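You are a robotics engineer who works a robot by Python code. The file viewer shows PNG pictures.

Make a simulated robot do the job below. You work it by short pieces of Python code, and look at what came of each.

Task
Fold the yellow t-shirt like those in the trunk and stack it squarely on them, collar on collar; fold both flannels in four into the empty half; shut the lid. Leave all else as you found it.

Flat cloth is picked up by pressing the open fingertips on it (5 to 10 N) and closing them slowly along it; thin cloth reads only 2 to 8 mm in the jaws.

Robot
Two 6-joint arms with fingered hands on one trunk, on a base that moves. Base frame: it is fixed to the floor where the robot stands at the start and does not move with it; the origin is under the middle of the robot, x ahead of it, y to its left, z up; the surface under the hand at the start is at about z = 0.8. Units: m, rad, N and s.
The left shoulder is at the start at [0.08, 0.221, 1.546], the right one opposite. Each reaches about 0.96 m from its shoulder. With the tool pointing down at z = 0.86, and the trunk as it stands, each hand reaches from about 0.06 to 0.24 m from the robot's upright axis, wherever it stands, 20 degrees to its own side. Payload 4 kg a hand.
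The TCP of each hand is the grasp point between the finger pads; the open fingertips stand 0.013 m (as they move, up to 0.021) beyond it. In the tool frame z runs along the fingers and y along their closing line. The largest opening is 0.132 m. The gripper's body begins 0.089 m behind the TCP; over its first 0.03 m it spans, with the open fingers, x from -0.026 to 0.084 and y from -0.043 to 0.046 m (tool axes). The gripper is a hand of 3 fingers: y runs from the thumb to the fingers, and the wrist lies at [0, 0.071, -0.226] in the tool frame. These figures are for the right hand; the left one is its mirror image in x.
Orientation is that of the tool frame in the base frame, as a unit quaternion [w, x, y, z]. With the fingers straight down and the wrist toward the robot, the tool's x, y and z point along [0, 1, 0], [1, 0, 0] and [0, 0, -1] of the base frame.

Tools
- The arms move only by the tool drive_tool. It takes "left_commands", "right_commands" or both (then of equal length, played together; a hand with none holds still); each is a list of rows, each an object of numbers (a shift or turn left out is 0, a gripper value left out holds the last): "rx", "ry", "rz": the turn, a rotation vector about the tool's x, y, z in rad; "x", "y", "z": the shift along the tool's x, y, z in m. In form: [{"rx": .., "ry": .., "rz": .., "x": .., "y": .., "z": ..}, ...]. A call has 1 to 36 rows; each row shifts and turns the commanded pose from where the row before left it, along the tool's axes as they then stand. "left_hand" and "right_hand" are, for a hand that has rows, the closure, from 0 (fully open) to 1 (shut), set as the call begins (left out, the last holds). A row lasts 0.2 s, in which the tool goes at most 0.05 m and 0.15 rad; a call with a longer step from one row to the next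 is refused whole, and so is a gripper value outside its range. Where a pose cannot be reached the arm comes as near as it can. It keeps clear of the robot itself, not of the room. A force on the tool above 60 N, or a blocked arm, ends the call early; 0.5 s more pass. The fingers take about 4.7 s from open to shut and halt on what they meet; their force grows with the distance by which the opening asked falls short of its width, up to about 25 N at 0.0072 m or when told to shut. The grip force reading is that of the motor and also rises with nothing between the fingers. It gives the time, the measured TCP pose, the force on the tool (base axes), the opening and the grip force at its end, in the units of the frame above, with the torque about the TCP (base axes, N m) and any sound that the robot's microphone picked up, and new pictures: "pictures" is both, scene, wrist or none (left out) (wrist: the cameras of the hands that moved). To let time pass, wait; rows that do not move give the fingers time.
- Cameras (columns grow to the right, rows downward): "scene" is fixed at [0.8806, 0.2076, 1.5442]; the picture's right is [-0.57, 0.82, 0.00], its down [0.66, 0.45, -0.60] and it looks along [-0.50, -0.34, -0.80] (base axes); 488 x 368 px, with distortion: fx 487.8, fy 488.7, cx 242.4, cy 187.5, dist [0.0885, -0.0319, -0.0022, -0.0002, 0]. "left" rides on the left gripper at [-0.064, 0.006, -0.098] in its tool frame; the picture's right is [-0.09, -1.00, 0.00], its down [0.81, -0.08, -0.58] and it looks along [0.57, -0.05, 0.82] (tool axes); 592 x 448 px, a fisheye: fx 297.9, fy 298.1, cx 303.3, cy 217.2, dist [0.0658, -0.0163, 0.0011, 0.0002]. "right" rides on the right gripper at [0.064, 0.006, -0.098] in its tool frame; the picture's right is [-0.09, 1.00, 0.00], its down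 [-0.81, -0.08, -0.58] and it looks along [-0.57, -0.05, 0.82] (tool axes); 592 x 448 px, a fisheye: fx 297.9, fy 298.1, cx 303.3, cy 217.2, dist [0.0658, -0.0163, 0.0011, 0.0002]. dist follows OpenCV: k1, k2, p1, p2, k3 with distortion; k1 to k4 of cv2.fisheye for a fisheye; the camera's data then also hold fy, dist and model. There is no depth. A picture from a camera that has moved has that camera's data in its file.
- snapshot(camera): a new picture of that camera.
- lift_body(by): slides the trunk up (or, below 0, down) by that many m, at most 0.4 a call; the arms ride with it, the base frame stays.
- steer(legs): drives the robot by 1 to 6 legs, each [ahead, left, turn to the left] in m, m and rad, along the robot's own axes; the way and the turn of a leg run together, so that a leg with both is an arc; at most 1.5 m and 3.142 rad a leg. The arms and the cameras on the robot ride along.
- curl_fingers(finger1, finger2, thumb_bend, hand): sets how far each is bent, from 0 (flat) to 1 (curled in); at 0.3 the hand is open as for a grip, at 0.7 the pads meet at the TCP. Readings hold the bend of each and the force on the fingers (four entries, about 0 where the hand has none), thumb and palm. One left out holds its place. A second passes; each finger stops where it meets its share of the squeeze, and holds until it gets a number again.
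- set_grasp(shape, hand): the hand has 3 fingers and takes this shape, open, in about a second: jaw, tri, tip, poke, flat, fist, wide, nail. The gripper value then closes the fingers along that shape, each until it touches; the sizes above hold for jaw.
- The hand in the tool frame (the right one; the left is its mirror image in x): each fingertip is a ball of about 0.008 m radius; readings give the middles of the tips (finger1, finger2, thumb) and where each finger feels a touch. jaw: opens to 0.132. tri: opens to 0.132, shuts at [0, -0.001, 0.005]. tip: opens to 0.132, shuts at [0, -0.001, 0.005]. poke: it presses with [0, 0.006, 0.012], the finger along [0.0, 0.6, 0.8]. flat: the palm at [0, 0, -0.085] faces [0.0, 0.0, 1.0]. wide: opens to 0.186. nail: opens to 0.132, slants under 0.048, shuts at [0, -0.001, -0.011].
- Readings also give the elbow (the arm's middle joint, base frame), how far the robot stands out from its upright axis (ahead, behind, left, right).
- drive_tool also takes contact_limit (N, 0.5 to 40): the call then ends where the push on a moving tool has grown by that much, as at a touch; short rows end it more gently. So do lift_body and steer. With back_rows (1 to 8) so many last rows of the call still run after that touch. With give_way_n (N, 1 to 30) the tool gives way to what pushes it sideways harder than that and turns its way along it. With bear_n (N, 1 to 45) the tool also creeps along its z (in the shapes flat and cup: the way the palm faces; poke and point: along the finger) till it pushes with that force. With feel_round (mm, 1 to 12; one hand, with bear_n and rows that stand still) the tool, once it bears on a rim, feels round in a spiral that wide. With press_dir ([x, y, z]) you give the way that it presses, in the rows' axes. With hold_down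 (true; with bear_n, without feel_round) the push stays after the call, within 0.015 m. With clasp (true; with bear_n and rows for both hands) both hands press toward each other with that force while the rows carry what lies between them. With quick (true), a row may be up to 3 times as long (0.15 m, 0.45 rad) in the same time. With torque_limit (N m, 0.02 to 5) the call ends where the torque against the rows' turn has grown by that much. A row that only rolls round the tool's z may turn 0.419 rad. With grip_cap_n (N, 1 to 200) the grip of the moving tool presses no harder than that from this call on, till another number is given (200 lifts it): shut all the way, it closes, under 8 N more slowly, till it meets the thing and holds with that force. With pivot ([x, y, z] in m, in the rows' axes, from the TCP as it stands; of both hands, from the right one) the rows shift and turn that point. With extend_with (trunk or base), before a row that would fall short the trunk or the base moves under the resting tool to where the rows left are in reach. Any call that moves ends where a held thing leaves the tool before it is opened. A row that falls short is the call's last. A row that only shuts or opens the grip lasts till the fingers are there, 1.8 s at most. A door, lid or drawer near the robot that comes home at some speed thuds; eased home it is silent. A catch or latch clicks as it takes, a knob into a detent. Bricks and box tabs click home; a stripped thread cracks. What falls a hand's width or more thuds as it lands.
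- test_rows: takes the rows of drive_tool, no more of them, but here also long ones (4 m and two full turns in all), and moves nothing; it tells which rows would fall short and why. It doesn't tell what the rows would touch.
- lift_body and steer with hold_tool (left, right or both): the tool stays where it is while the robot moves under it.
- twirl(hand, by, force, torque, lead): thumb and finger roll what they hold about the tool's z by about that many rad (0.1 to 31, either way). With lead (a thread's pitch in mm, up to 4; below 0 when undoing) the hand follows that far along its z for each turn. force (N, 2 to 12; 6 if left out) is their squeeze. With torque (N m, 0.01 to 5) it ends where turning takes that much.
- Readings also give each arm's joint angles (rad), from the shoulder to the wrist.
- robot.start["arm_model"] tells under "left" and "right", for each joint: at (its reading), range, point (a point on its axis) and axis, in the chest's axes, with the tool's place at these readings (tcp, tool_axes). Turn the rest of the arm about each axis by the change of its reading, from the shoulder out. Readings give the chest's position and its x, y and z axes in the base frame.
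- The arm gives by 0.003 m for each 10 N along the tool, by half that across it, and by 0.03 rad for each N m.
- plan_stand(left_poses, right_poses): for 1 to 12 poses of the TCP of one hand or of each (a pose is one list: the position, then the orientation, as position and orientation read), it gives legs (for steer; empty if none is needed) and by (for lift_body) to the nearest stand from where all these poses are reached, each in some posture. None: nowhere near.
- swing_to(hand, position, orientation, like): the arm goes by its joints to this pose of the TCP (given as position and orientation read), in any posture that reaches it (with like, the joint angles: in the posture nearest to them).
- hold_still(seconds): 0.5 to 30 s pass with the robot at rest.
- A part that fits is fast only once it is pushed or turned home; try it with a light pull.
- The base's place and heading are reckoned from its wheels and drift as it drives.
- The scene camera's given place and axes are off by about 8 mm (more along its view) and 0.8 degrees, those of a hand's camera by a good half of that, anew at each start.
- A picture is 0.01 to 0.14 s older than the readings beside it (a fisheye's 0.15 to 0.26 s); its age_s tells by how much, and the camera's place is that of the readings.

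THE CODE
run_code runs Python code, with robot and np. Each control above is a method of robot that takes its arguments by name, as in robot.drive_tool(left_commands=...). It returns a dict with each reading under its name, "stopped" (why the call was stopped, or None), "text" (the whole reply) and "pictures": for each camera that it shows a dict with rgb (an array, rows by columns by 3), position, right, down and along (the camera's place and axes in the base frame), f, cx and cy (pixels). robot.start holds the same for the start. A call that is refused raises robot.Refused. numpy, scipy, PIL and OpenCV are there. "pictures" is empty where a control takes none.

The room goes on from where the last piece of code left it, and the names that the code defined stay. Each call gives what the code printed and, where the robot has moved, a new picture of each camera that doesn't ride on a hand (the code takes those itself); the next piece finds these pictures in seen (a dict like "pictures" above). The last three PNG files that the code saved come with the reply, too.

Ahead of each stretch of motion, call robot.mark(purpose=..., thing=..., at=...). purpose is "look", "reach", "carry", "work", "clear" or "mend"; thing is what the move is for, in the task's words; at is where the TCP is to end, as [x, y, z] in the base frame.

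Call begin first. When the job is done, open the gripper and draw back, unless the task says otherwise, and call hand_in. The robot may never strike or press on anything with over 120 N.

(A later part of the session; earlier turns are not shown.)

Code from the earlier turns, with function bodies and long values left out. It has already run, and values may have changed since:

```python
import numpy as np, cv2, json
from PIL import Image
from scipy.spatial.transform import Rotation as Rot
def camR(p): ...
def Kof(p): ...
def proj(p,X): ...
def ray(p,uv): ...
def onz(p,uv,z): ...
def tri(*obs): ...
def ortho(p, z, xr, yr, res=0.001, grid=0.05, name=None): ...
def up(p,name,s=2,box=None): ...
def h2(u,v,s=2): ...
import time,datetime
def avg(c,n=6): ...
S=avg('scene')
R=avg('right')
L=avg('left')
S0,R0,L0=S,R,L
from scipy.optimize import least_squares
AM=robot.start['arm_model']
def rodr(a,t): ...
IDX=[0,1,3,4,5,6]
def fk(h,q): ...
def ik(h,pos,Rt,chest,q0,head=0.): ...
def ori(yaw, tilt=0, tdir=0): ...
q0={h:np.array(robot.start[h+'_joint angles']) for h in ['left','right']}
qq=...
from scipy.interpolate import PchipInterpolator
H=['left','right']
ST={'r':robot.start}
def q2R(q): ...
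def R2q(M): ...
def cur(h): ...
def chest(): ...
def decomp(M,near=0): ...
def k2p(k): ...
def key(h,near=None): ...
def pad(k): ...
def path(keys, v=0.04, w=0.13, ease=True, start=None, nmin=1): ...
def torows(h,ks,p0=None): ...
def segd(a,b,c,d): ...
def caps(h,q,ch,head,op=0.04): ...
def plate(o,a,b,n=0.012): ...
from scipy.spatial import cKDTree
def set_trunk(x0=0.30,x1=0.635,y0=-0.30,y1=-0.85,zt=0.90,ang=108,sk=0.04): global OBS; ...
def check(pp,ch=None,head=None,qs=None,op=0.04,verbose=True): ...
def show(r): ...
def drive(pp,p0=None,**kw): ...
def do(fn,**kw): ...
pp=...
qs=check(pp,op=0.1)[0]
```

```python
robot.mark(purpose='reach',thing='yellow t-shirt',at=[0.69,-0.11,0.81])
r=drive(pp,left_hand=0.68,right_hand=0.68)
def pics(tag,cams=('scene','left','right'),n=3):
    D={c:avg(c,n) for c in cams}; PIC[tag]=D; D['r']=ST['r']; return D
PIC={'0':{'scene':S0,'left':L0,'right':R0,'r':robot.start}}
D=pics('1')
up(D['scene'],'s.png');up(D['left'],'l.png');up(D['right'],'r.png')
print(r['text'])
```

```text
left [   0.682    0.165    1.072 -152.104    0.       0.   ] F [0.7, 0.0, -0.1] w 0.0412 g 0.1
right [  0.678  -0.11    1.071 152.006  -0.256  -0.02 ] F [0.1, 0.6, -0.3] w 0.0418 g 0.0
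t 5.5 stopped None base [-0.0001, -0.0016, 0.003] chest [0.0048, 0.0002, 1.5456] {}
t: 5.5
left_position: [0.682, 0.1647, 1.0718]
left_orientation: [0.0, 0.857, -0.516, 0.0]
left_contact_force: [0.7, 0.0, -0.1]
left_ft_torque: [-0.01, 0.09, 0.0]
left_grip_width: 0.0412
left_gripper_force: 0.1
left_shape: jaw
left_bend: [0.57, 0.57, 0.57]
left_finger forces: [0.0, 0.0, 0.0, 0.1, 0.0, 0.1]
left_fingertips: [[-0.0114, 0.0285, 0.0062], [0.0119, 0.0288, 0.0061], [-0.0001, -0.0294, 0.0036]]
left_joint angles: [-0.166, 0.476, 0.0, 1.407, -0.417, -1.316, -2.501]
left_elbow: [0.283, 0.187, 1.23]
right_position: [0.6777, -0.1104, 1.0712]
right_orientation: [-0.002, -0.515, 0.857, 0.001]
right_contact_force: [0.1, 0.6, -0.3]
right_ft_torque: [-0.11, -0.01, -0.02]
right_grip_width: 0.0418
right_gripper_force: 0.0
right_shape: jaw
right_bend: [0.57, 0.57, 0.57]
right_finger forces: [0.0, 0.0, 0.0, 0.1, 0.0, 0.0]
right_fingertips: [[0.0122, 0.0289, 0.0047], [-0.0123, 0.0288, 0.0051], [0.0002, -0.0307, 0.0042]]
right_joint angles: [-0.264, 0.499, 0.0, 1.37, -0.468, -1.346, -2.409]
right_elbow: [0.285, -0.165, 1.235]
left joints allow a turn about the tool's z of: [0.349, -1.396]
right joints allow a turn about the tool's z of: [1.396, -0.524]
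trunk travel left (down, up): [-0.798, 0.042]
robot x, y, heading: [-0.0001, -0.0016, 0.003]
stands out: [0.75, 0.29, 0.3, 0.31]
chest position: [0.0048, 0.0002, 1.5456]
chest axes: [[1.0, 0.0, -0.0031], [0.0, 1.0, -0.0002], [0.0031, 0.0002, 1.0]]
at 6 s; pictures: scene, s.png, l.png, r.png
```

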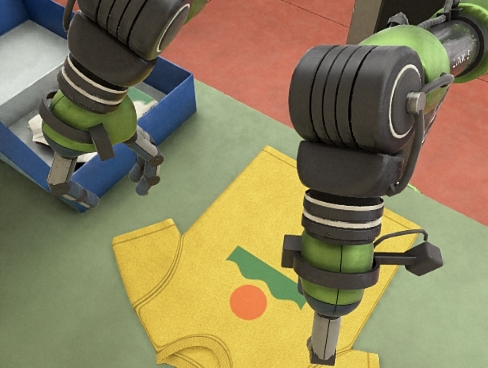

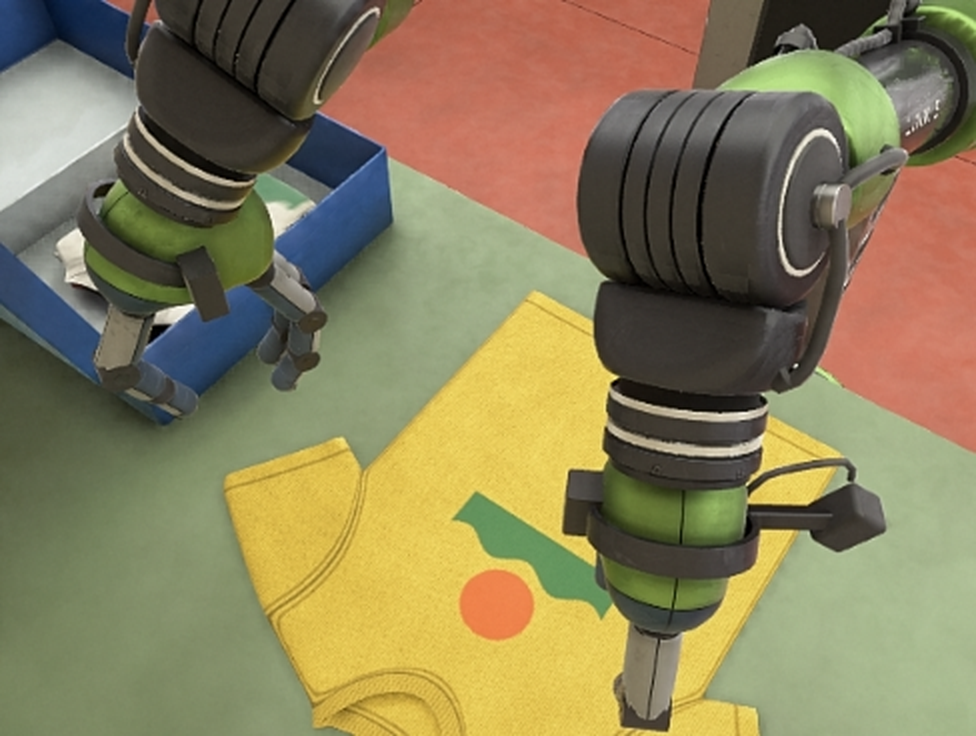

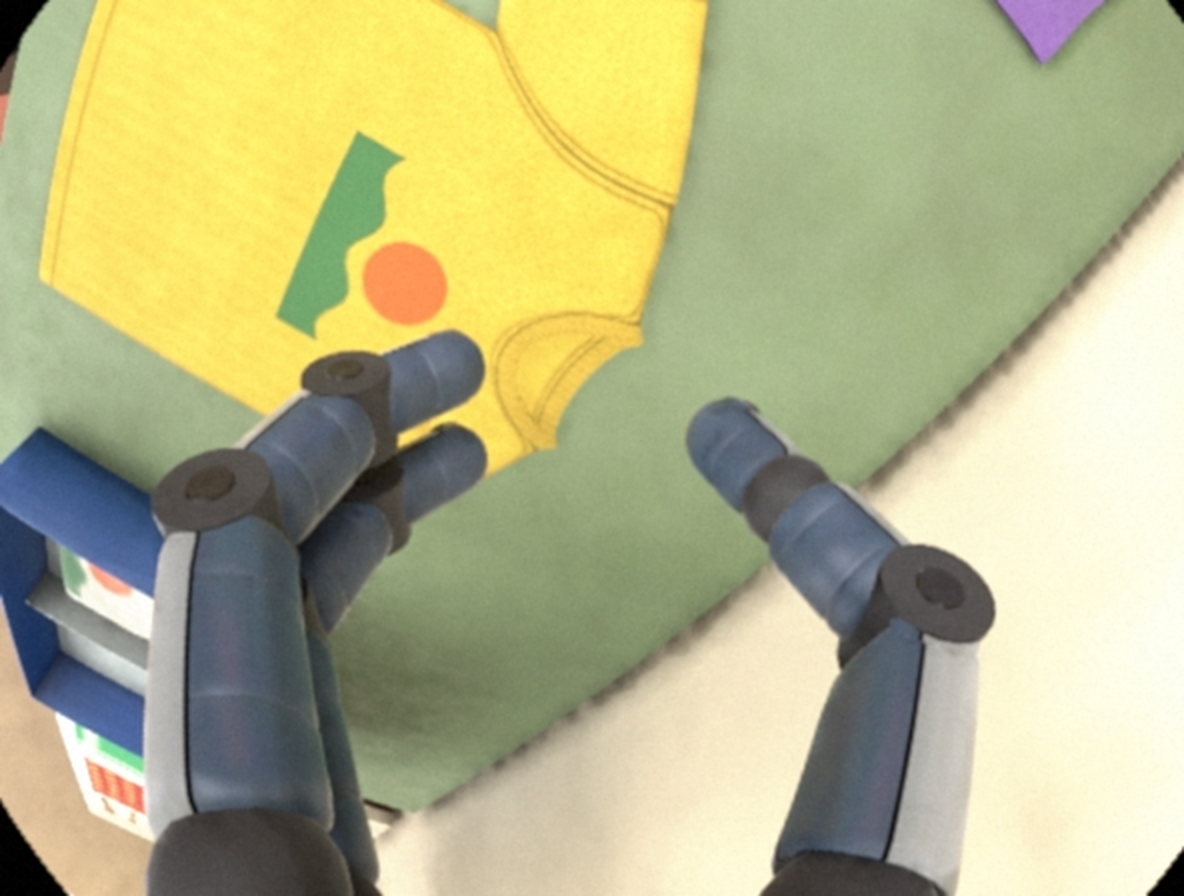

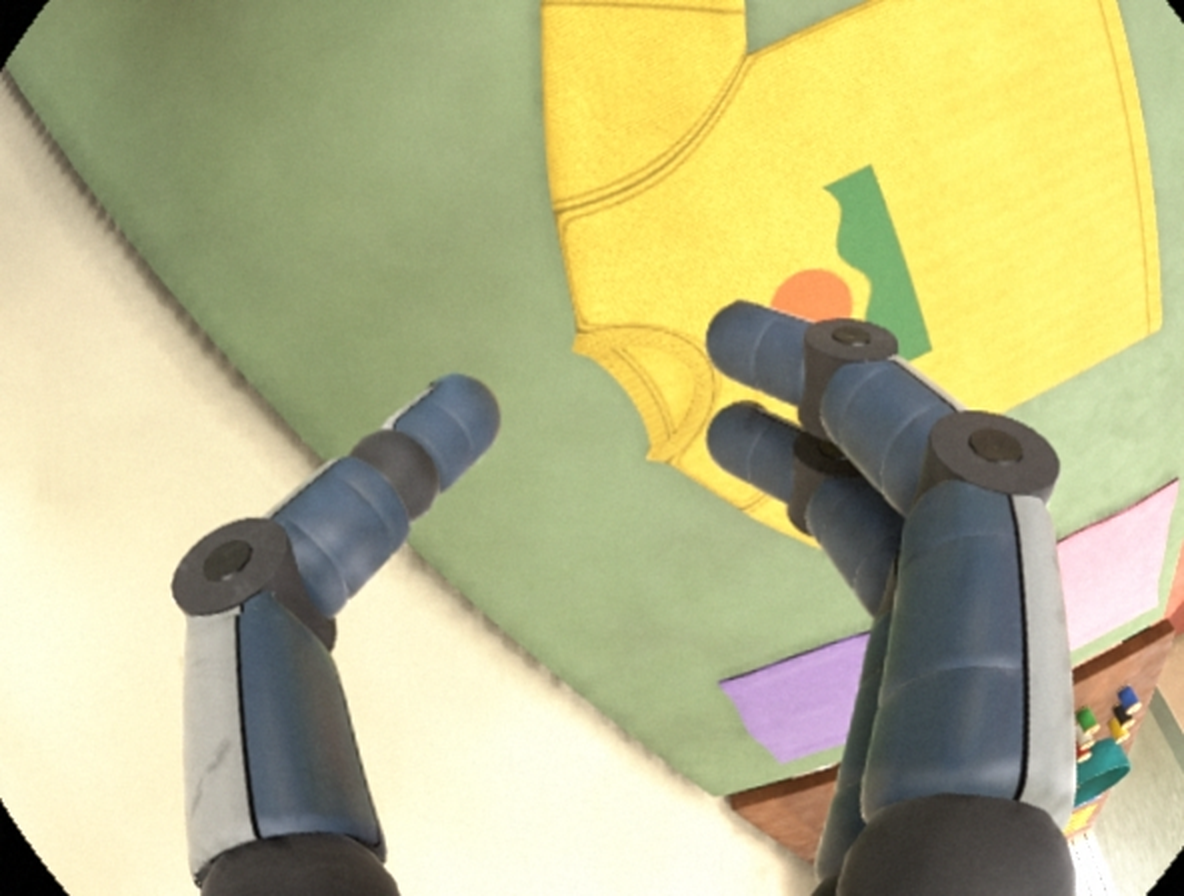

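```python
r=do('lift_body',by=-0.18)
D=pics('2')
up(D['scene'],'s.png');up(D['left'],'l.png');up(D['right'],'r.png')
```

```text
left [   0.682    0.165    0.893 -152.006    0.       0.   ] F [0.0, 0.0, 0.2] w 0.0412 g 0.0
right [  0.678  -0.11    0.892 152.006  -0.098  -0.059] F [-0.3, -0.3, 0.7] w 0.0418 g 0.1
t 8.1 stopped None base [-0.0001, -0.0016, 0.003] chest [0.0049, 0.0002, 1.3656] {}
at 8 s; pictures: scene, s.png, l.png, r.png
```

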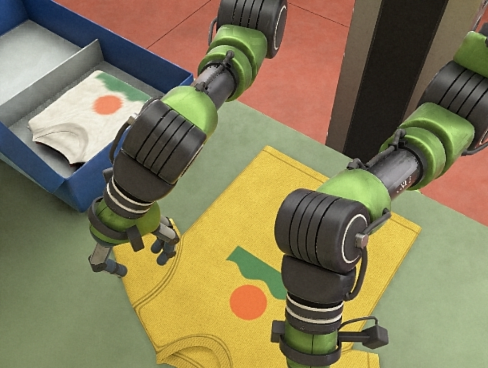

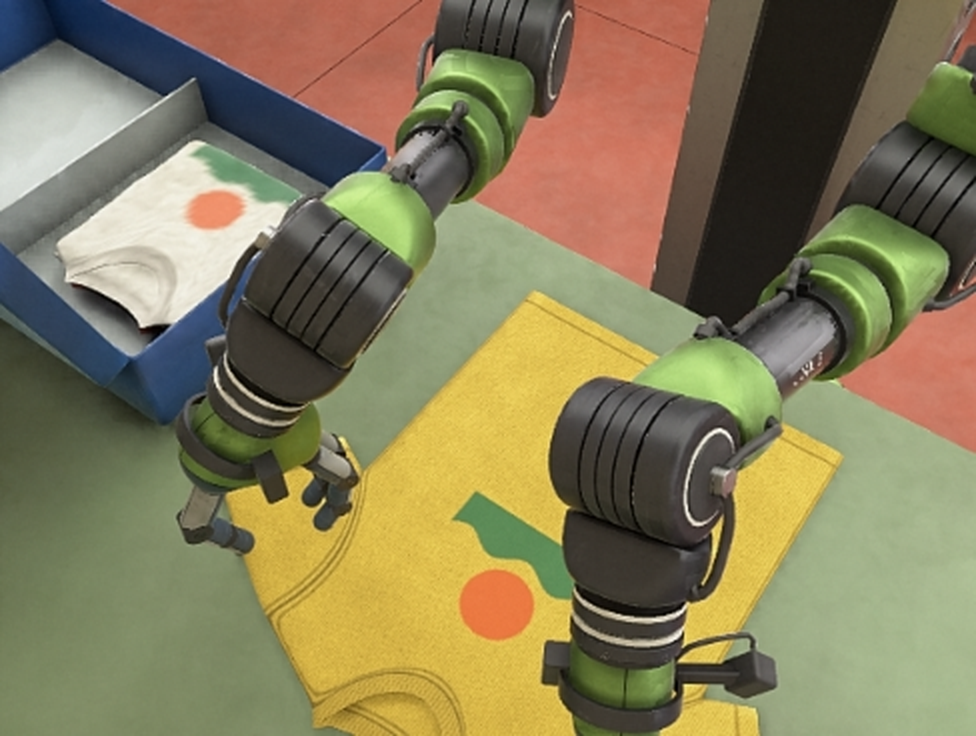

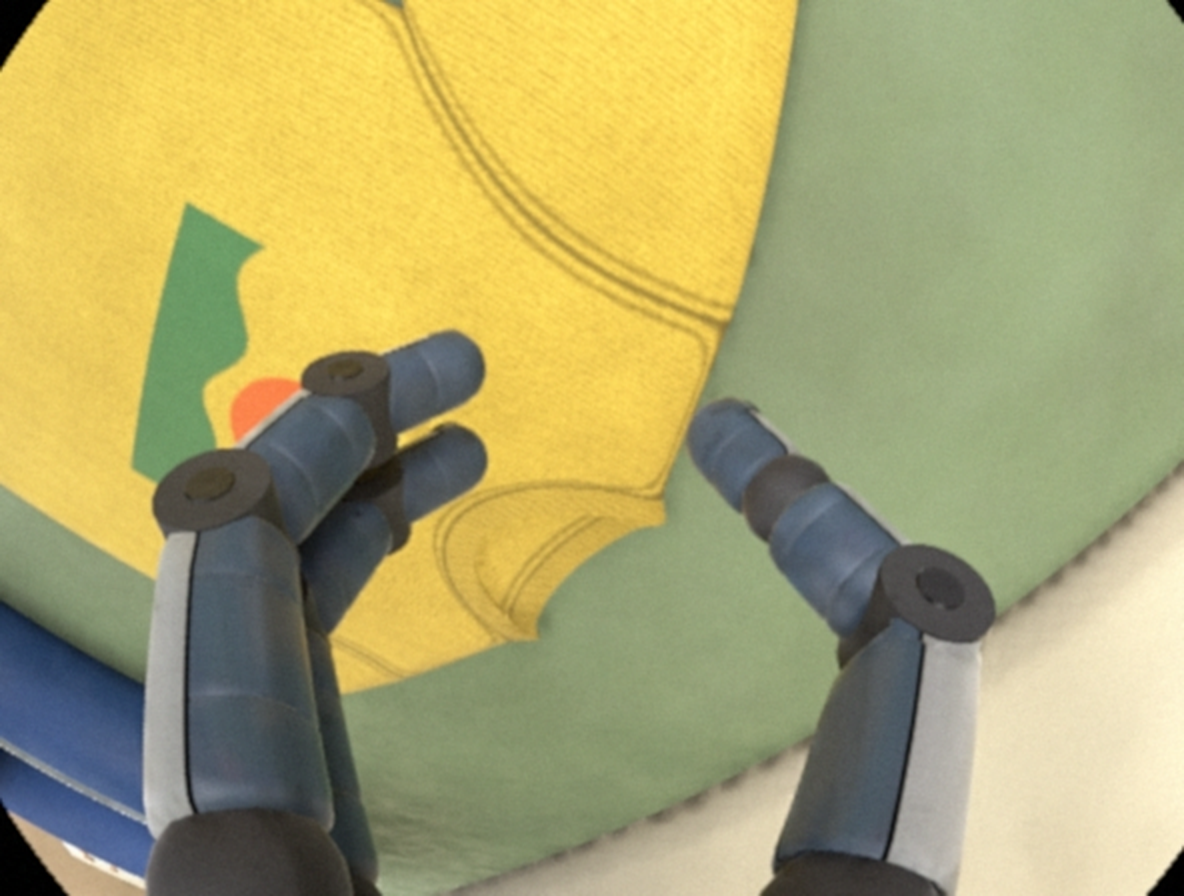

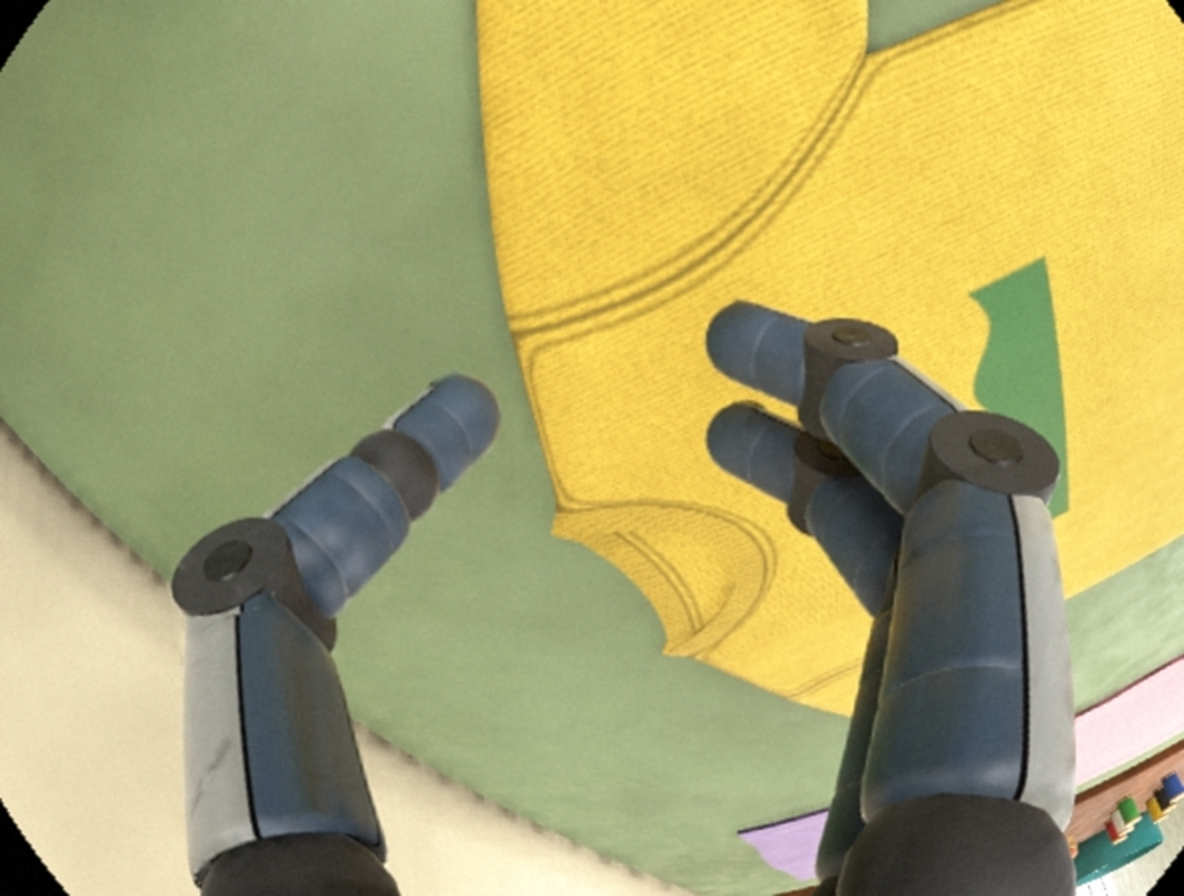

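```python
OB={('0','scene'):dict(gA=(476,491),gB=(452,520),gC=(624,586),gD=(603,620),colR=(312,727),seamR=(268,615),pitR=(364,470),pitL=(704,697),hemR=(532,290),hemL=(843,458),slRt=(224,476),slRl=(343,437),tbn=(393,224),ttn=(386,148),tbf=(166,424),ttf=(133,357)),
('1','left'):dict(gC=(358,131),gD=(405,158),gA=(277,317),gB=(316,339),colL=(642,345),colR=(555,448),seamL=(676,206),pitL=(497,30),hemR=(40,277),puNR=(1044,64),tbn=(40,427)),
('1','right'):dict(gA=(871,165),gB=(823,186),gC=(931,349),colR=(573,350),colL=(647,459),seamR=(553,213),pitR=(747,55),hemL=(1161,328),puFR=(719,683),piNR=(1177,479)),
('2','left'):dict(gC=(187,202),gD=(265,246),gA=(133,467),colL=(665,524),colR=(538,638),seamL=(729,324),pitL=(402,8)),
('2','right'):dict(gA=(1044,257),gB=(969,293),gC=(1068,511),colR=(552,533),colL=(664,654),seamR=(513,334),pitR=(866,53),puFR=(738,832)),
('0','left'):dict(puNR=(531,443),puFR=(6,357),piNR=(1106,486)),
('0','right'):dict(slRt=(826,214),slRl=(537,41),tbf=(781,420),tbn=(108,447),ttn=(0,590),ttf=(862,620))}
TIPS=[('2','left','left',0,(452,365)),('2','left','left',1,(455,458)),('2','left','left',2,(718,433)),('2','right','right',0,(740,337)),('2','right','right',1,(740,437)),('2','right','right',2,(468,410)),
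      ('2','scene','right',2,(245,543)),('1','scene','right',2,(186,402)),('2','scene','right',1,(323,520)),('1','scene','right',1,(283,379))]
CAL={c:np.zeros(6) for c in ['scene','left','right']}
def cor(p,c,x=None):
    x=CAL[c] if x is None else x
    M=camR(p); q=dict(p); q['position']=p['position']+M.T@x[:3]; M2=Rot.from_rotvec(x[3:]).as_matrix()@M
    q['right'],q['down'],q['along']=M2; return q
def bundle(flat=(),zflat=None):
    names=sorted({n for d in OB.values() for n in d}); X0=[]
    for n in names:
        o=[(cor(PIC[t][c],c),h2(*d[n])) for (t,c),d in OB.items() if n in d]
        X0.append(tri(*o)[0] if len(o)>1 else onz(o[0][0],o[0][1],0.8)[0])
    cs=['scene','left','right']
    def f(x,det=False):
        cal={c:x[6*i:6*i+6] for i,c in enumerate(cs)}; X=dict(zip(names,x[18:].reshape(-1,3))); res=[]; dd={}
        for (t,c),d in OB.items():
            e=proj(cor(PIC[t][c],c,cal[c]),[X[n] for n in d])-np.array([h2(*v) for v in d.values()]); res+=list(e.ravel()/0.7); dd[(t,c)]=dict(zip(d,np.linalg.norm(e,axis=1).round(1).tolist()))
        for t,c,h,i,uv in TIPS:
            r=PIC[t]['r']; W=np.array(r[h+'_position'])+q2R(r[h+'_orientation'])@np.array(r[h+'_fingertips'][i])
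            e=proj(cor(PIC[t][c],c,cal[c]),W)[0]-h2(*uv); res+=list(e/(1.5 if c=='scene' else 3)); dd[(t,c,h,i)]=e.round(1)
        for c in cs:
            s=1 if c=='scene' else 0.6; res+=list(cal[c][:3]/(0.007*s))+list(cal[c][3:]/(0.011*s))
        if zflat is not None: res+=[(X[n][2]-zflat)/0.001 for n in flat]
        return (dd,X,cal) if det else np.array(res)
    s=least_squares(f,np.r_[np.concatenate([CAL[c] for c in cs]),np.ravel(X0)],loss='soft_l1',x_scale=0.01)
    return f(s.x,True)
dd,XX,cal=bundle()
for k,v in dd.items(): print(k,v)
for k,v in XX.items(): print(k,v)
for c in cal: print(c,cal[c][:3]*1000,np.degrees(cal[c][3:]))
```

```text
('0', 'scene') {'gA': 0.2, 'gB': 0.1, 'gC': 0.1, 'gD': 0.4, 'colR': 0.3, 'seamR': 0.7, 'pitR': 0.8, 'pitL': 0.5, 'hemR': 0.1, 'hemL': 0.6, 'slRt': 1.0, 'slRl': 0.6, 'tbn': 0.4, 'ttn': 0.2, 'tbf': 0.0, 'ttf': 0.3}
('1', 'left') {'gC': 0.6, 'gD': 1.0, 'gA': 0.5, 'gB': 0.3, 'colL': 0.2, 'colR': 0.6, 'seamL': 0.5, 'pitL': 0.5, 'hemR': 0.1, 'puNR': 1838.5, 'tbn': 0.2}
('1', 'right') {'gA': 0.7, 'gB': 0.6, 'gC': 0.7, 'colR': 0.8, 'colL': 0.2, 'seamR': 0.4, 'pitR': 0.7, 'hemL': 0.7, 'puFR': 0.9, 'piNR': 0.6}
('2', 'left') {'gC': 0.2, 'gD': 0.4, 'gA': 0.8, 'colL': 0.3, 'colR': 0.5, 'seamL': 0.2, 'pitL': 0.4}
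('2', 'right') {'gA': 0.2, 'gB': 0.4, 'gC': 0.6, 'colR': 0.1, 'colL': 0.2, 'seamR': 0.2, 'pitR': 0.4, 'puFR': 0.3}
('0', 'left') {'puNR': 1758.5, 'puFR': 0.2, 'piNR': 0.2}
('0', 'right') {'slRt': 0.2, 'slRl': 0.2, 'tbf': 0.0, 'tbn': 0.2, 'ttn': 0.1, 'ttf': 0.1}
('2', 'left', 'left', 0) [2.2 1.6]
('2', 'left', 'left', 1) [ 2.4 -1.1]
('2', 'left', 'left', 2) [-0.3  2.5]
('2', 'right', 'right', 0) [-0.1 -1.2]
('2', 'right', 'right', 1) [-1.9 -1.2]
('2', 'right', 'right', 2) [-5.6  0.6]
('2', 'scene', 'right', 2) [-2.  -0.9]
('1', 'scene', 'right', 2) [-0.9 -0.7]
('2', 'scene', 'right', 1) [-0.1  0.4]
('1', 'scene', 'right', 1) [ 1.9 -0.1]
colL [0.77  0.089 0.803]
colR [ 0.765 -0.02   0.802]
gA [ 0.532 -0.03   0.804]
gB [ 0.566 -0.032  0.804]
gC [0.539 0.12  0.805]
gD [0.574 0.119 0.806]
hemL [0.32  0.221 0.805]
hemR [ 0.3   -0.116  0.798]
piNR [0.298 0.433 0.816]
pitL [0.584 0.212 0.805]
pitR [ 0.569 -0.126  0.799]
puFR [0.865 0.407 0.807]
puNR [0.639 0.07  1.246]
seamL [0.731 0.18  0.805]
seamR [ 0.718 -0.106  0.803]
slRl [ 0.554 -0.158  0.809]
slRt [ 0.642 -0.219  0.805]
tbf [ 0.63  -0.302  0.804]
tbn [ 0.312 -0.284  0.809]
ttf [ 0.632 -0.303  0.903]
ttn [ 0.301 -0.294  0.898]
scene [-7.072  5.836 -7.246] [ 0.231 -1.179 -0.351]
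left [ 3.36  -4.366 -9.978] [ 0.09  -0.46  -0.352]
right [ 0.886  0.751 -3.524] [-0.002  0.292 -0.132]
at 8 s; pictures: none, as the robot has not moved
```

```python
OB[('1','left')]['puFR']=OB[('1','left')].pop('puNR'); OB[('0','left')].pop('puNR')
OB[('0','scene')].update(wcR=h2(32.6*2+0.5,140.2*2+0.5,1))
OB[('0','right')].update(wcR=(656.5,723.7))
flat=['colL','colR','gA','gB','gC','gD','hemL','hemR','pitL','pitR','seamL','seamR','slRl','slRt']
dd,XX,cal=bundle(flat,0.804)
for k,v in dd.items(): print(k,v if not isinstance(v,dict) else max(v.values()))
for k,v in XX.items(): print(k,v)
for c in cal: print(c,cal[c][:3]*1000,np.degrees(cal[c][3:]))
CAL.update(cal)
def C(t,c): return cor(PIC[t][c],c)
up(PIC['2']['scene'],'a.png',6,(0,0,200,215))
_=ortho(C('2','scene'),XX['wcR'][2],(0.25,0.68),(-0.65,-0.25),res=0.0005,name='b.png')
_=ortho(C('0','right'),XX['wcR'][2],(0.25,0.68),(-0.65,-0.25),res=0.0005,name='c.png')
```

```text
('0', 'scene') 1.5
('1', 'left') 1.2
('1', 'right') 1.1
('2', 'left') 1.0
('2', 'right') 0.8
('0', 'left') 1.0
('0', 'right') 0.4
('2', 'left', 'left', 0) [ 0.9 -1.2]
('2', 'left', 'left', 1) [ 1.3 -2.9]
('2', 'left', 'left', 2) [1.2 0.5]
('2', 'right', 'right', 0) [ 1.  -1.8]
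('2', 'right', 'right', 1) [-0.9 -1.3]
('2', 'right', 'right', 2) [-5.6  0.2]
('2', 'scene', 'right', 2) [-1.8 -0.8]
('1', 'scene', 'right', 2) [-1.3 -1. ]
('2', 'scene', 'right', 1) [0.2 0.4]
('1', 'scene', 'right', 1) [ 1.7 -0.7]
colL [0.77  0.088 0.804]
colR [ 0.764 -0.021  0.803]
gA [ 0.533 -0.031  0.804]
gB [ 0.568 -0.033  0.804]
gC [0.54  0.118 0.805]
gD [0.575 0.117 0.804]
hemL [0.322 0.22  0.804]
hemR [ 0.306 -0.113  0.804]
piNR [0.296 0.437 0.812]
pitL [0.586 0.21  0.804]
pitR [ 0.571 -0.126  0.804]
puFR [0.867 0.41  0.805]
seamL [0.731 0.178 0.804]
seamR [ 0.718 -0.107  0.804]
slRl [ 0.553 -0.159  0.804]
slRt [ 0.641 -0.22   0.804]
tbf [ 0.629 -0.303  0.803]
tbn [ 0.313 -0.283  0.81 ]
ttf [ 0.631 -0.304  0.902]
ttn [ 0.302 -0.294  0.898]
wcR [ 0.571 -0.478  0.836]
scene [-6.317  8.083 -4.033] [ 0.131 -1.076 -0.584]
left [ 3.554 -3.664 -7.205] [ 0.173 -0.316 -0.367]
right [ 0.889  0.962 -2.53 ] [-0.056  0.395 -0.06 ]
at 8 s; pictures: a.png, b.png, c.png
```

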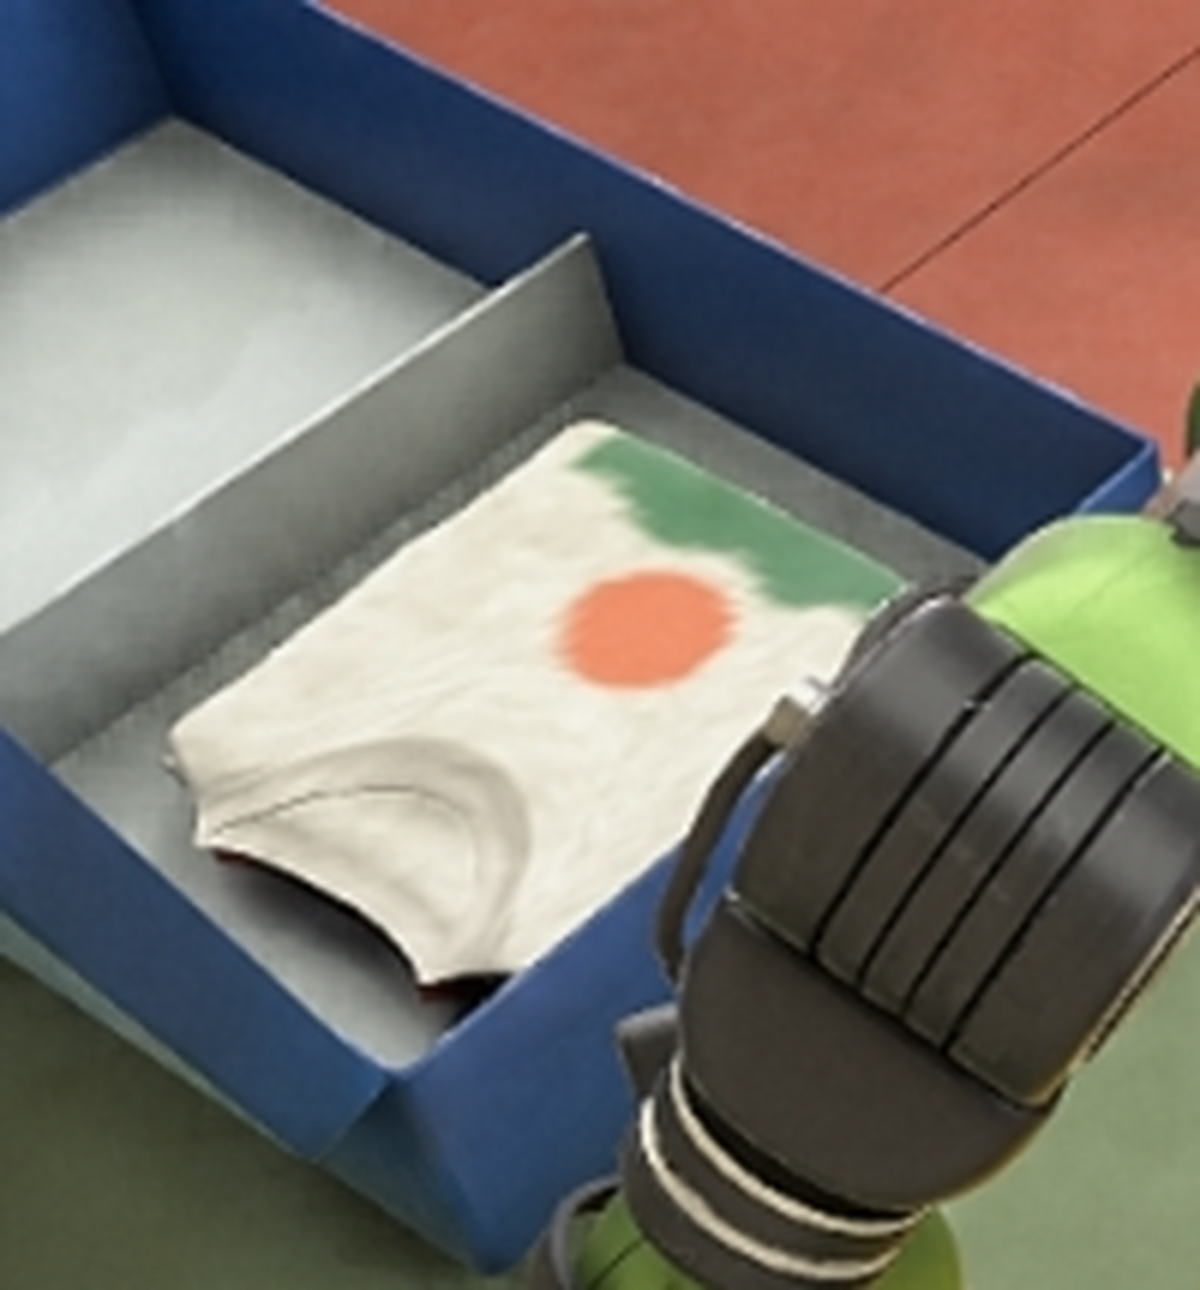

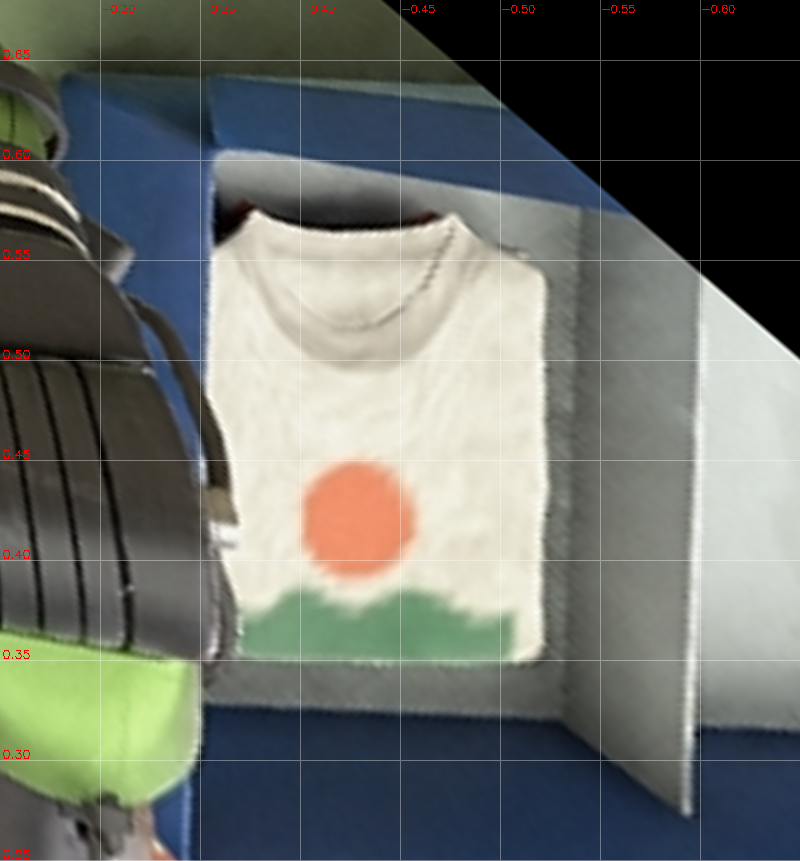

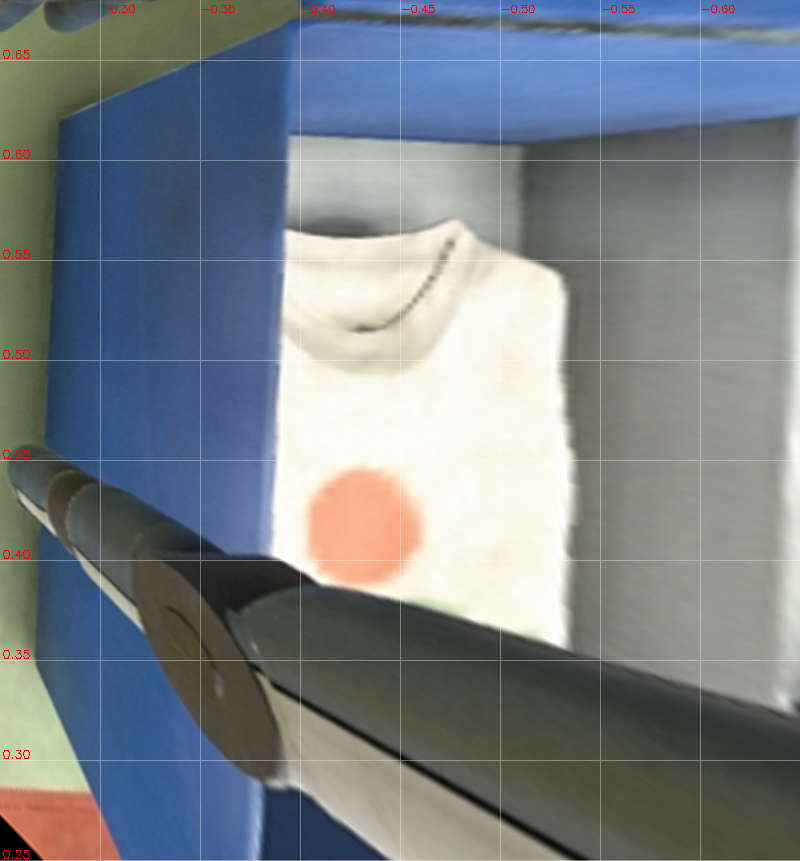

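```python
def still(n): return [dict(x=0.,y=0.,z=0.) for _ in range(n)]
def hv(a): return np.array([np.cos(np.radians(a)),np.sin(np.radians(a))])
gR=XX['seamR'][:2]-0.036*hv(-26)+0.006*hv(-116); gL=XX['seamL'][:2]-0.036*hv(22)+0.006*hv(112)
print(gR,gL)
pp=path({'right':[[*gR,0.828,154]],'left':[[*gL,0.828,-158]]},v=0.025)
check(pp)
robot.mark(purpose='reach',thing='yellow t-shirt',at=[*gR,0.815])
r=drive(pp)
r=do('drive_tool',left_commands=still(7),right_commands=still(7),bear_n=7)
print(r['text'])
D=pics('3',n=1)
Image.fromarray(np.hstack([D['left']['rgb'],D['right']['rgb']])).save('lr.png')
```

```text
[ 0.683 -0.096] [0.696 0.17 ]
rows 4 ik {'right': (0.0, 3.0), 'left': (0.0, 3.0)} margin {'right': (0.61, 6.0, 0.0), 'left': (0.46, 6.0, 3.0)} dq 0.07 arm-arm (np.float64(0.053), 'wrist', 'wrist', 0) obst (np.float64(0.118), 'right', 'cam', 0)
left [   0.696    0.17     0.827 -158.238    0.064    0.095] F [0.4, 0.3, 0.1] w 0.0412 g 0.1
right [  0.684  -0.096   0.827 154.169  -0.122   0.194] F [-0.5, 0.2, 0.3] w 0.0418 g 0.0
t 9.5 stopped None base [-0.0001, -0.0016, 0.003] chest [0.0044, 0.0003, 1.3659] {}
left [   0.696    0.17     0.816 -158.238    0.095   -0.064] F [0.2, 0.1, 7.4] w 0.0418 g 0.0
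right [  0.684  -0.096   0.815 154.266  -0.244   0.388] F [-1.6, 0.0, 8.9] w 0.0423 g 0.1
t 11.3 stopped None base [-0.0001, -0.0016, 0.003] chest [0.0021, 0.0001, 1.3661] {}
t: 11.3
left_position: [0.6955, 0.1701, 0.8161]
left_orientation: [0.0, 0.828, -0.561, 0.001]
left_contact_force: [0.2, 0.1, 7.4]
left_mean force: [0.08, 0.17, 3.32]
left_ft_torque: [-0.14, 0.23, 0.01]
left_grip_width: 0.0418
left_gripper_force: 0.0
left_shape: jaw
left_bend: [0.57, 0.57, 0.57]
left_finger forces: [0.0, 0.0, 0.0, 0.0, 0.0, 0.1]
left_fingertips: [[-0.0122, 0.0287, 0.0049], [0.0119, 0.0286, 0.0048], [-0.0001, -0.0294, 0.0036]]
left_joint angles: [-0.14, 0.489, 0.0, 1.162, -0.375, -1.052, -2.536]
left_elbow: [0.288, 0.192, 1.053]
right_position: [0.6836, -0.0959, 0.8148]
right_orientation: [0.0, -0.532, 0.847, 0.004]
right_contact_force: [-1.6, 0.0, 8.9]
right_mean force: [-0.5, 0.12, 2.81]
right_ft_torque: [0.08, 0.15, 0.03]
right_grip_width: 0.0423
right_gripper_force: 0.1
right_shape: jaw
right_bend: [0.57, 0.57, 0.57]
right_finger forces: [0.1, 0.0, 0.0, 0.0, 0.0, 0.0]
right_fingertips: [[0.0122, 0.0289, 0.0047], [-0.0123, 0.0288, 0.0051], [0.0002, -0.0307, 0.0042]]
right_joint angles: [-0.279, 0.513, 0.0, 1.121, -0.487, -1.126, -2.314]
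right_elbow: [0.289, -0.161, 1.058]
left joints allow a turn about the tool's z of: [0.349, -1.396]
right joints allow a turn about the tool's z of: [1.222, -0.524]
trunk travel left (down, up): [-0.618, 0.222]
robot x, y, heading: [-0.0001, -0.0016, 0.003]
stands out: [0.76, 0.29, 0.3, 0.31]
chest position: [0.0021, 0.0001, 1.3661]
chest axes: [[1.0, -0.0001, -0.0014], [0.0001, 1.0, -0.0001], [0.0014, 0.0001, 1.0]]
at 11 s; pictures: scene, lr.png
```

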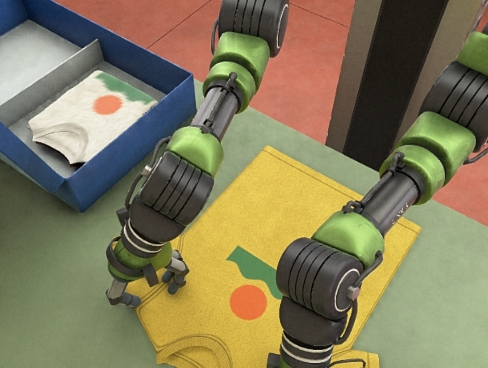

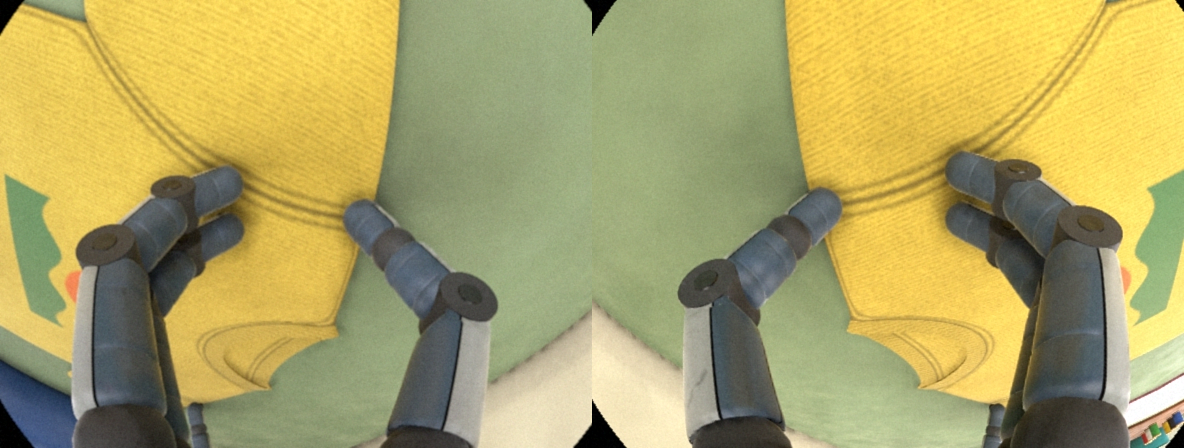

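```python
def lr(D,name='lr.png'): Image.fromarray(np.hstack([D['left']['rgb'],D['right']['rgb']])).save(name)
r=do('drive_tool',left_commands=still(10),right_commands=still(10),bear_n=7,left_hand=1.0,right_hand=1.0)
for h in H: print(r[h+'_finger forces'],r[h+'_fingertips'])
D=pics('4',n=1); lr(D)
```

```text
left [   0.696    0.169    0.816 -158.238    0.095   -0.064] F [-2.2, -1.2, 7.8] w 0.0 g 24.7
right [  0.684  -0.095   0.815 154.266   0.194   0.122] F [-1.5, 3.2, 6.7] w 0.0 g 25.1
t 15.7 stopped None base [-0.0001, -0.0016, 0.003] chest [0.002, 0.0003, 1.366] {}
[0.1, 0.0, 0.0, 0.1, 0.1, 0.0] [[-0.0117, 0.0125, 0.0061], [0.0124, 0.0107, 0.0056], [-0.0003, -0.006, 0.0043]]
[0.0, 0.1, 0.1, 0.0, 0.1, 0.0] [[0.0118, 0.0121, 0.006], [-0.0124, 0.0115, 0.0049], [0.0005, -0.0027, 0.0033]]
at 16 s; pictures: scene, lr.png
```

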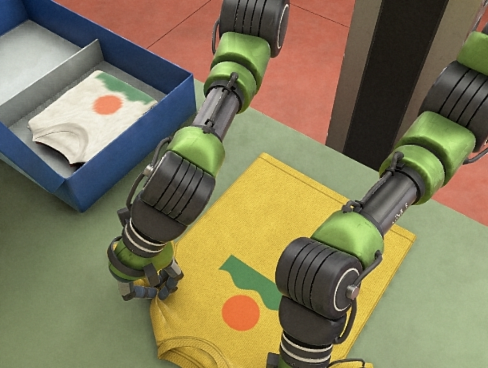

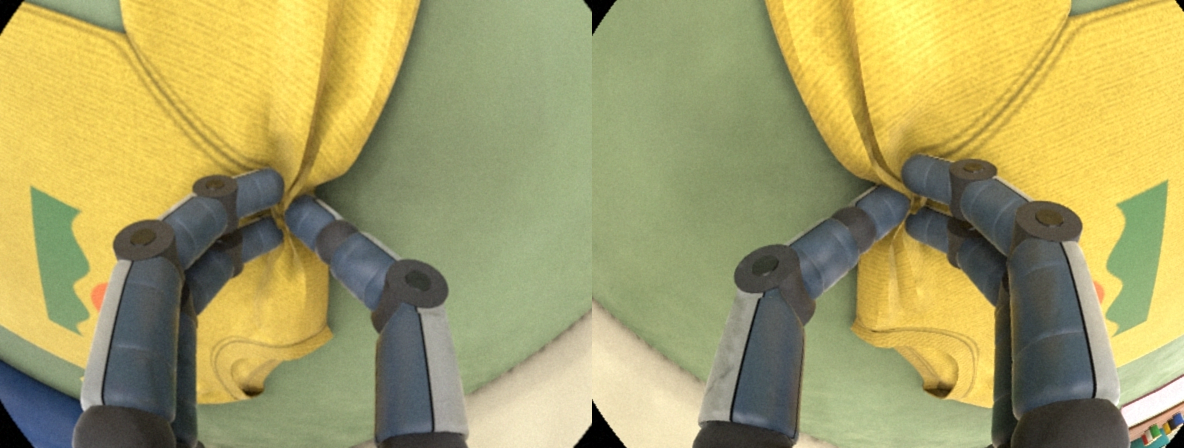

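```python
yc=0.01; hw=0.131
def sym(x,z,yaw,tx,yc,hw,ty=0): return {'right':[x,yc-hw,z,yaw,tx,ty],'left':[x,yc+hw,z,-yaw,tx,-ty]}
def zipk(*ds): return {h:[d[h] for d in ds] for h in ds[0]}
k1={'right':[0.684,-0.097,0.87,154,0,0],'left':[0.694,0.166,0.87,-158,0,0]}
pp=path(zipk(k1,sym(0.71,1.05,156,10,0.022,hw),sym(0.775,1.215,156,22,yc,hw)),v=0.03)
qs=check(pp)[0]
st={h:pp[h][-1] for h in H}
pp2=path(zipk(sym(0.72,1.15,156,22,yc,hw),sym(0.55,0.985,156,22,yc,hw),sym(0.41,0.86,156,20,yc,hw),sym(0.365,0.828,156,18,yc,hw)),v=0.025,start=st)
check(pp2,qs=qs)
robot.mark(purpose='work',thing='yellow t-shirt',at=list(pp['right'][-1][:3]))
r=drive(pp)
D=pics('5',n=1); lr(D); up(D['scene'],'s.png')
```

```text
rows 16 ik {'right': (0.0, 15.0), 'left': (0.0, 15.0)} margin {'right': (0.37, 6.0, 14.0), 'left': (0.34, 6.0, 12.0)} dq 0.07 arm-arm (np.float64(0.047), 'wrist', 'wrist', 15) obst (np.float64(0.118), 'right', 'cam', 12)
rows 24 ik {'right': (0.0, 23.0), 'left': (0.0, 23.0)} margin {'right': (0.34, 3.0, 17.0), 'left': (0.33, 3.0, 19.0)} dq 0.07 arm-arm (np.float64(0.047), 'wrist', 'wrist', 4) obst (np.float64(0.102), 'right', 'cam', 23)
left [   0.776    0.141    1.212 -155.793   21.975    0.208] F [-0.8, 0.5, 0.1] w 0.0 g 25.1
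right [  0.775  -0.122   1.212 156.053  21.72   -0.188] F [-0.6, -0.6, -2.0] w 0.0 g 24.6
t 19.7 stopped None base [-0.0001, -0.0016, 0.003] chest [0.0053, 0.0001, 1.3659] {}
at 21 s; pictures: scene, lr.png, s.png
```

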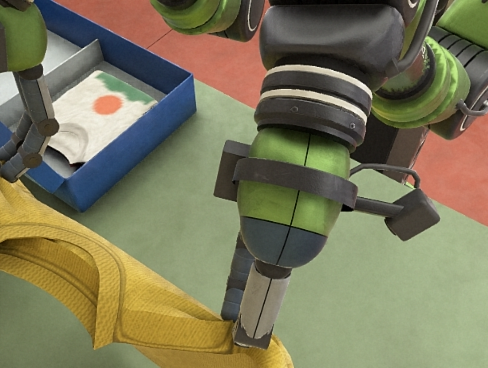

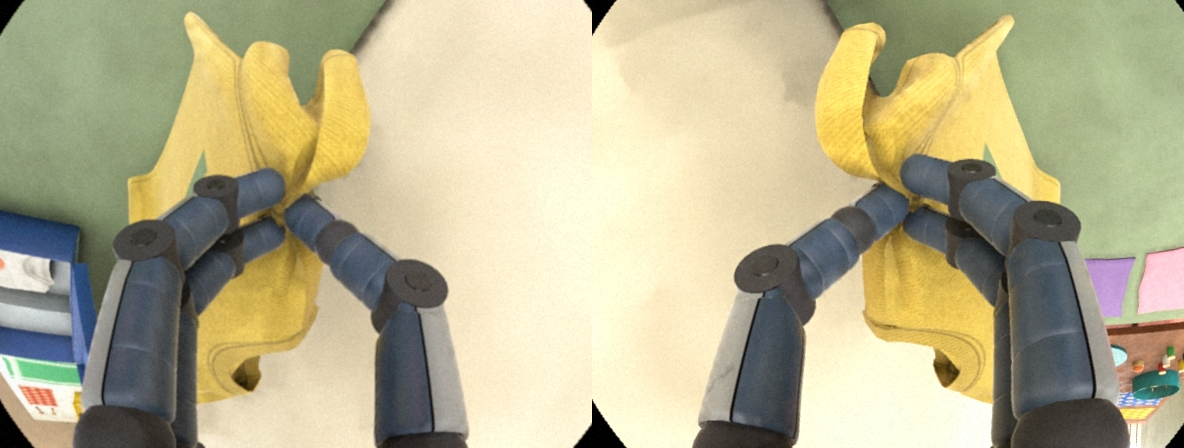

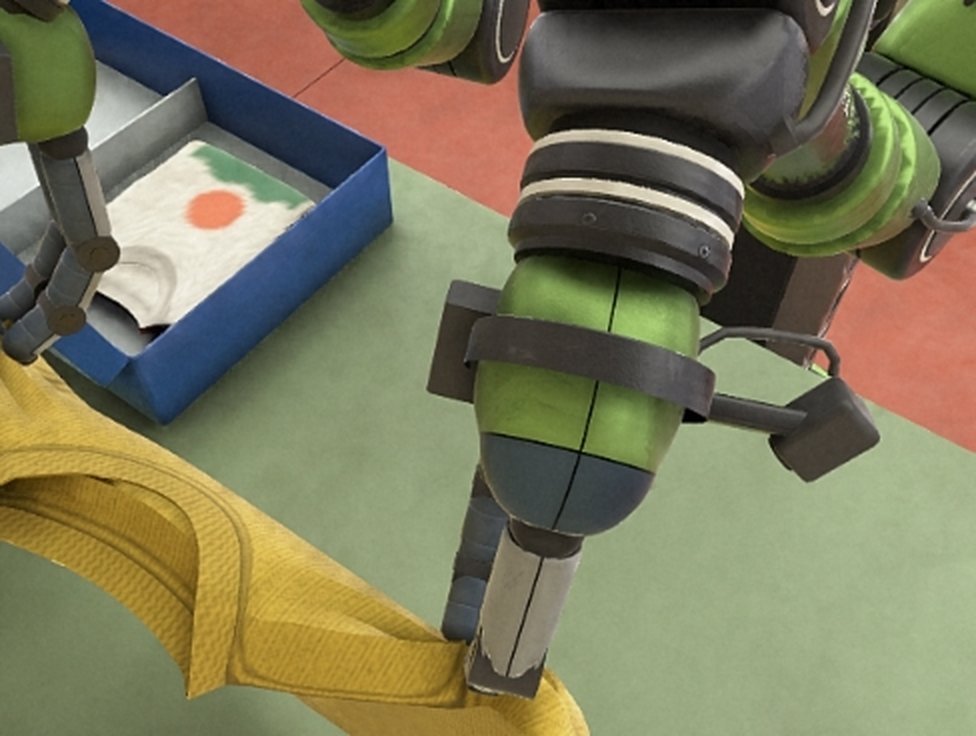

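```python
print('hemL',tri((C('5','left'),(190,14)),(C('5','right'),(468,178))))
print('hemR',tri((C('5','left'),(129,178)),(C('5','right'),(416,17))))
D=pics('5',n=2)
Image.fromarray(np.hstack([cv2.resize(D['left']['rgb'][0:260,100:400],None,fx=2,fy=2,interpolation=cv2.INTER_CUBIC),cv2.resize(D['right']['rgb'][0:260,200:500],None,fx=2,fy=2,interpolation=cv2.INTER_CUBIC)])).save('lr.png')
```

```text
hemL (array([0.734, 0.16 , 0.828]), [0.001, 0.001])
hemR (array([ 0.726, -0.129,  0.84 ]), [0.0061, 0.0061])
at 22 s; pictures: lr.png
```

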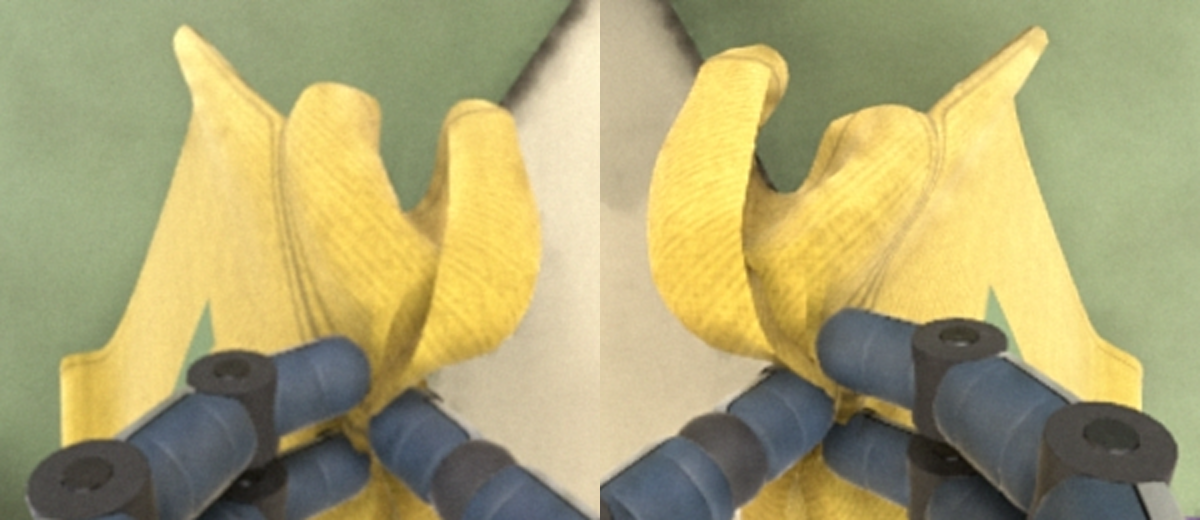

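```python
pp=path(zipk(sym(0.755,1.18,156,22,yc,hw),sym(0.675,1.13,156,22,yc,hw),sym(0.55,1.01,156,22,yc,hw),sym(0.42,0.885,156,20,yc,hw),sym(0.35,0.832,156,18,yc,hw)),v=0.027)
check(pp)
robot.mark(purpose='work',thing='yellow t-shirt',at=list(pp['right'][-1][:3]))
r=drive(pp)
D=pics('6',n=1); lr(D); up(D['scene'],'s.png')
```

```text
rows 23 ik {'right': (0.0, 22.0), 'left': (0.0, 22.0)} margin {'right': (0.29, 3.0, 15.0), 'left': (0.27, 3.0, 16.0)} dq 0.09 arm-arm (np.float64(0.047), 'wrist', 'wrist', 6) obst (np.float64(0.103), 'right', 'cam', 22)
left [   0.349    0.14     0.832 -155.707   17.868    0.101] F [-0.2, 0.7, 0.6] w 0.0 g 25.1
right [  0.352  -0.119   0.83  155.868  18.097   0.208] F [0.6, -0.9, -0.9] w 0.0 g 24.8
t 27.9 stopped None base [-0.0001, -0.0016, 0.003] chest [0.0005, -0.0, 1.3659] {}
at 28 s; pictures: scene, lr.png, s.png
```

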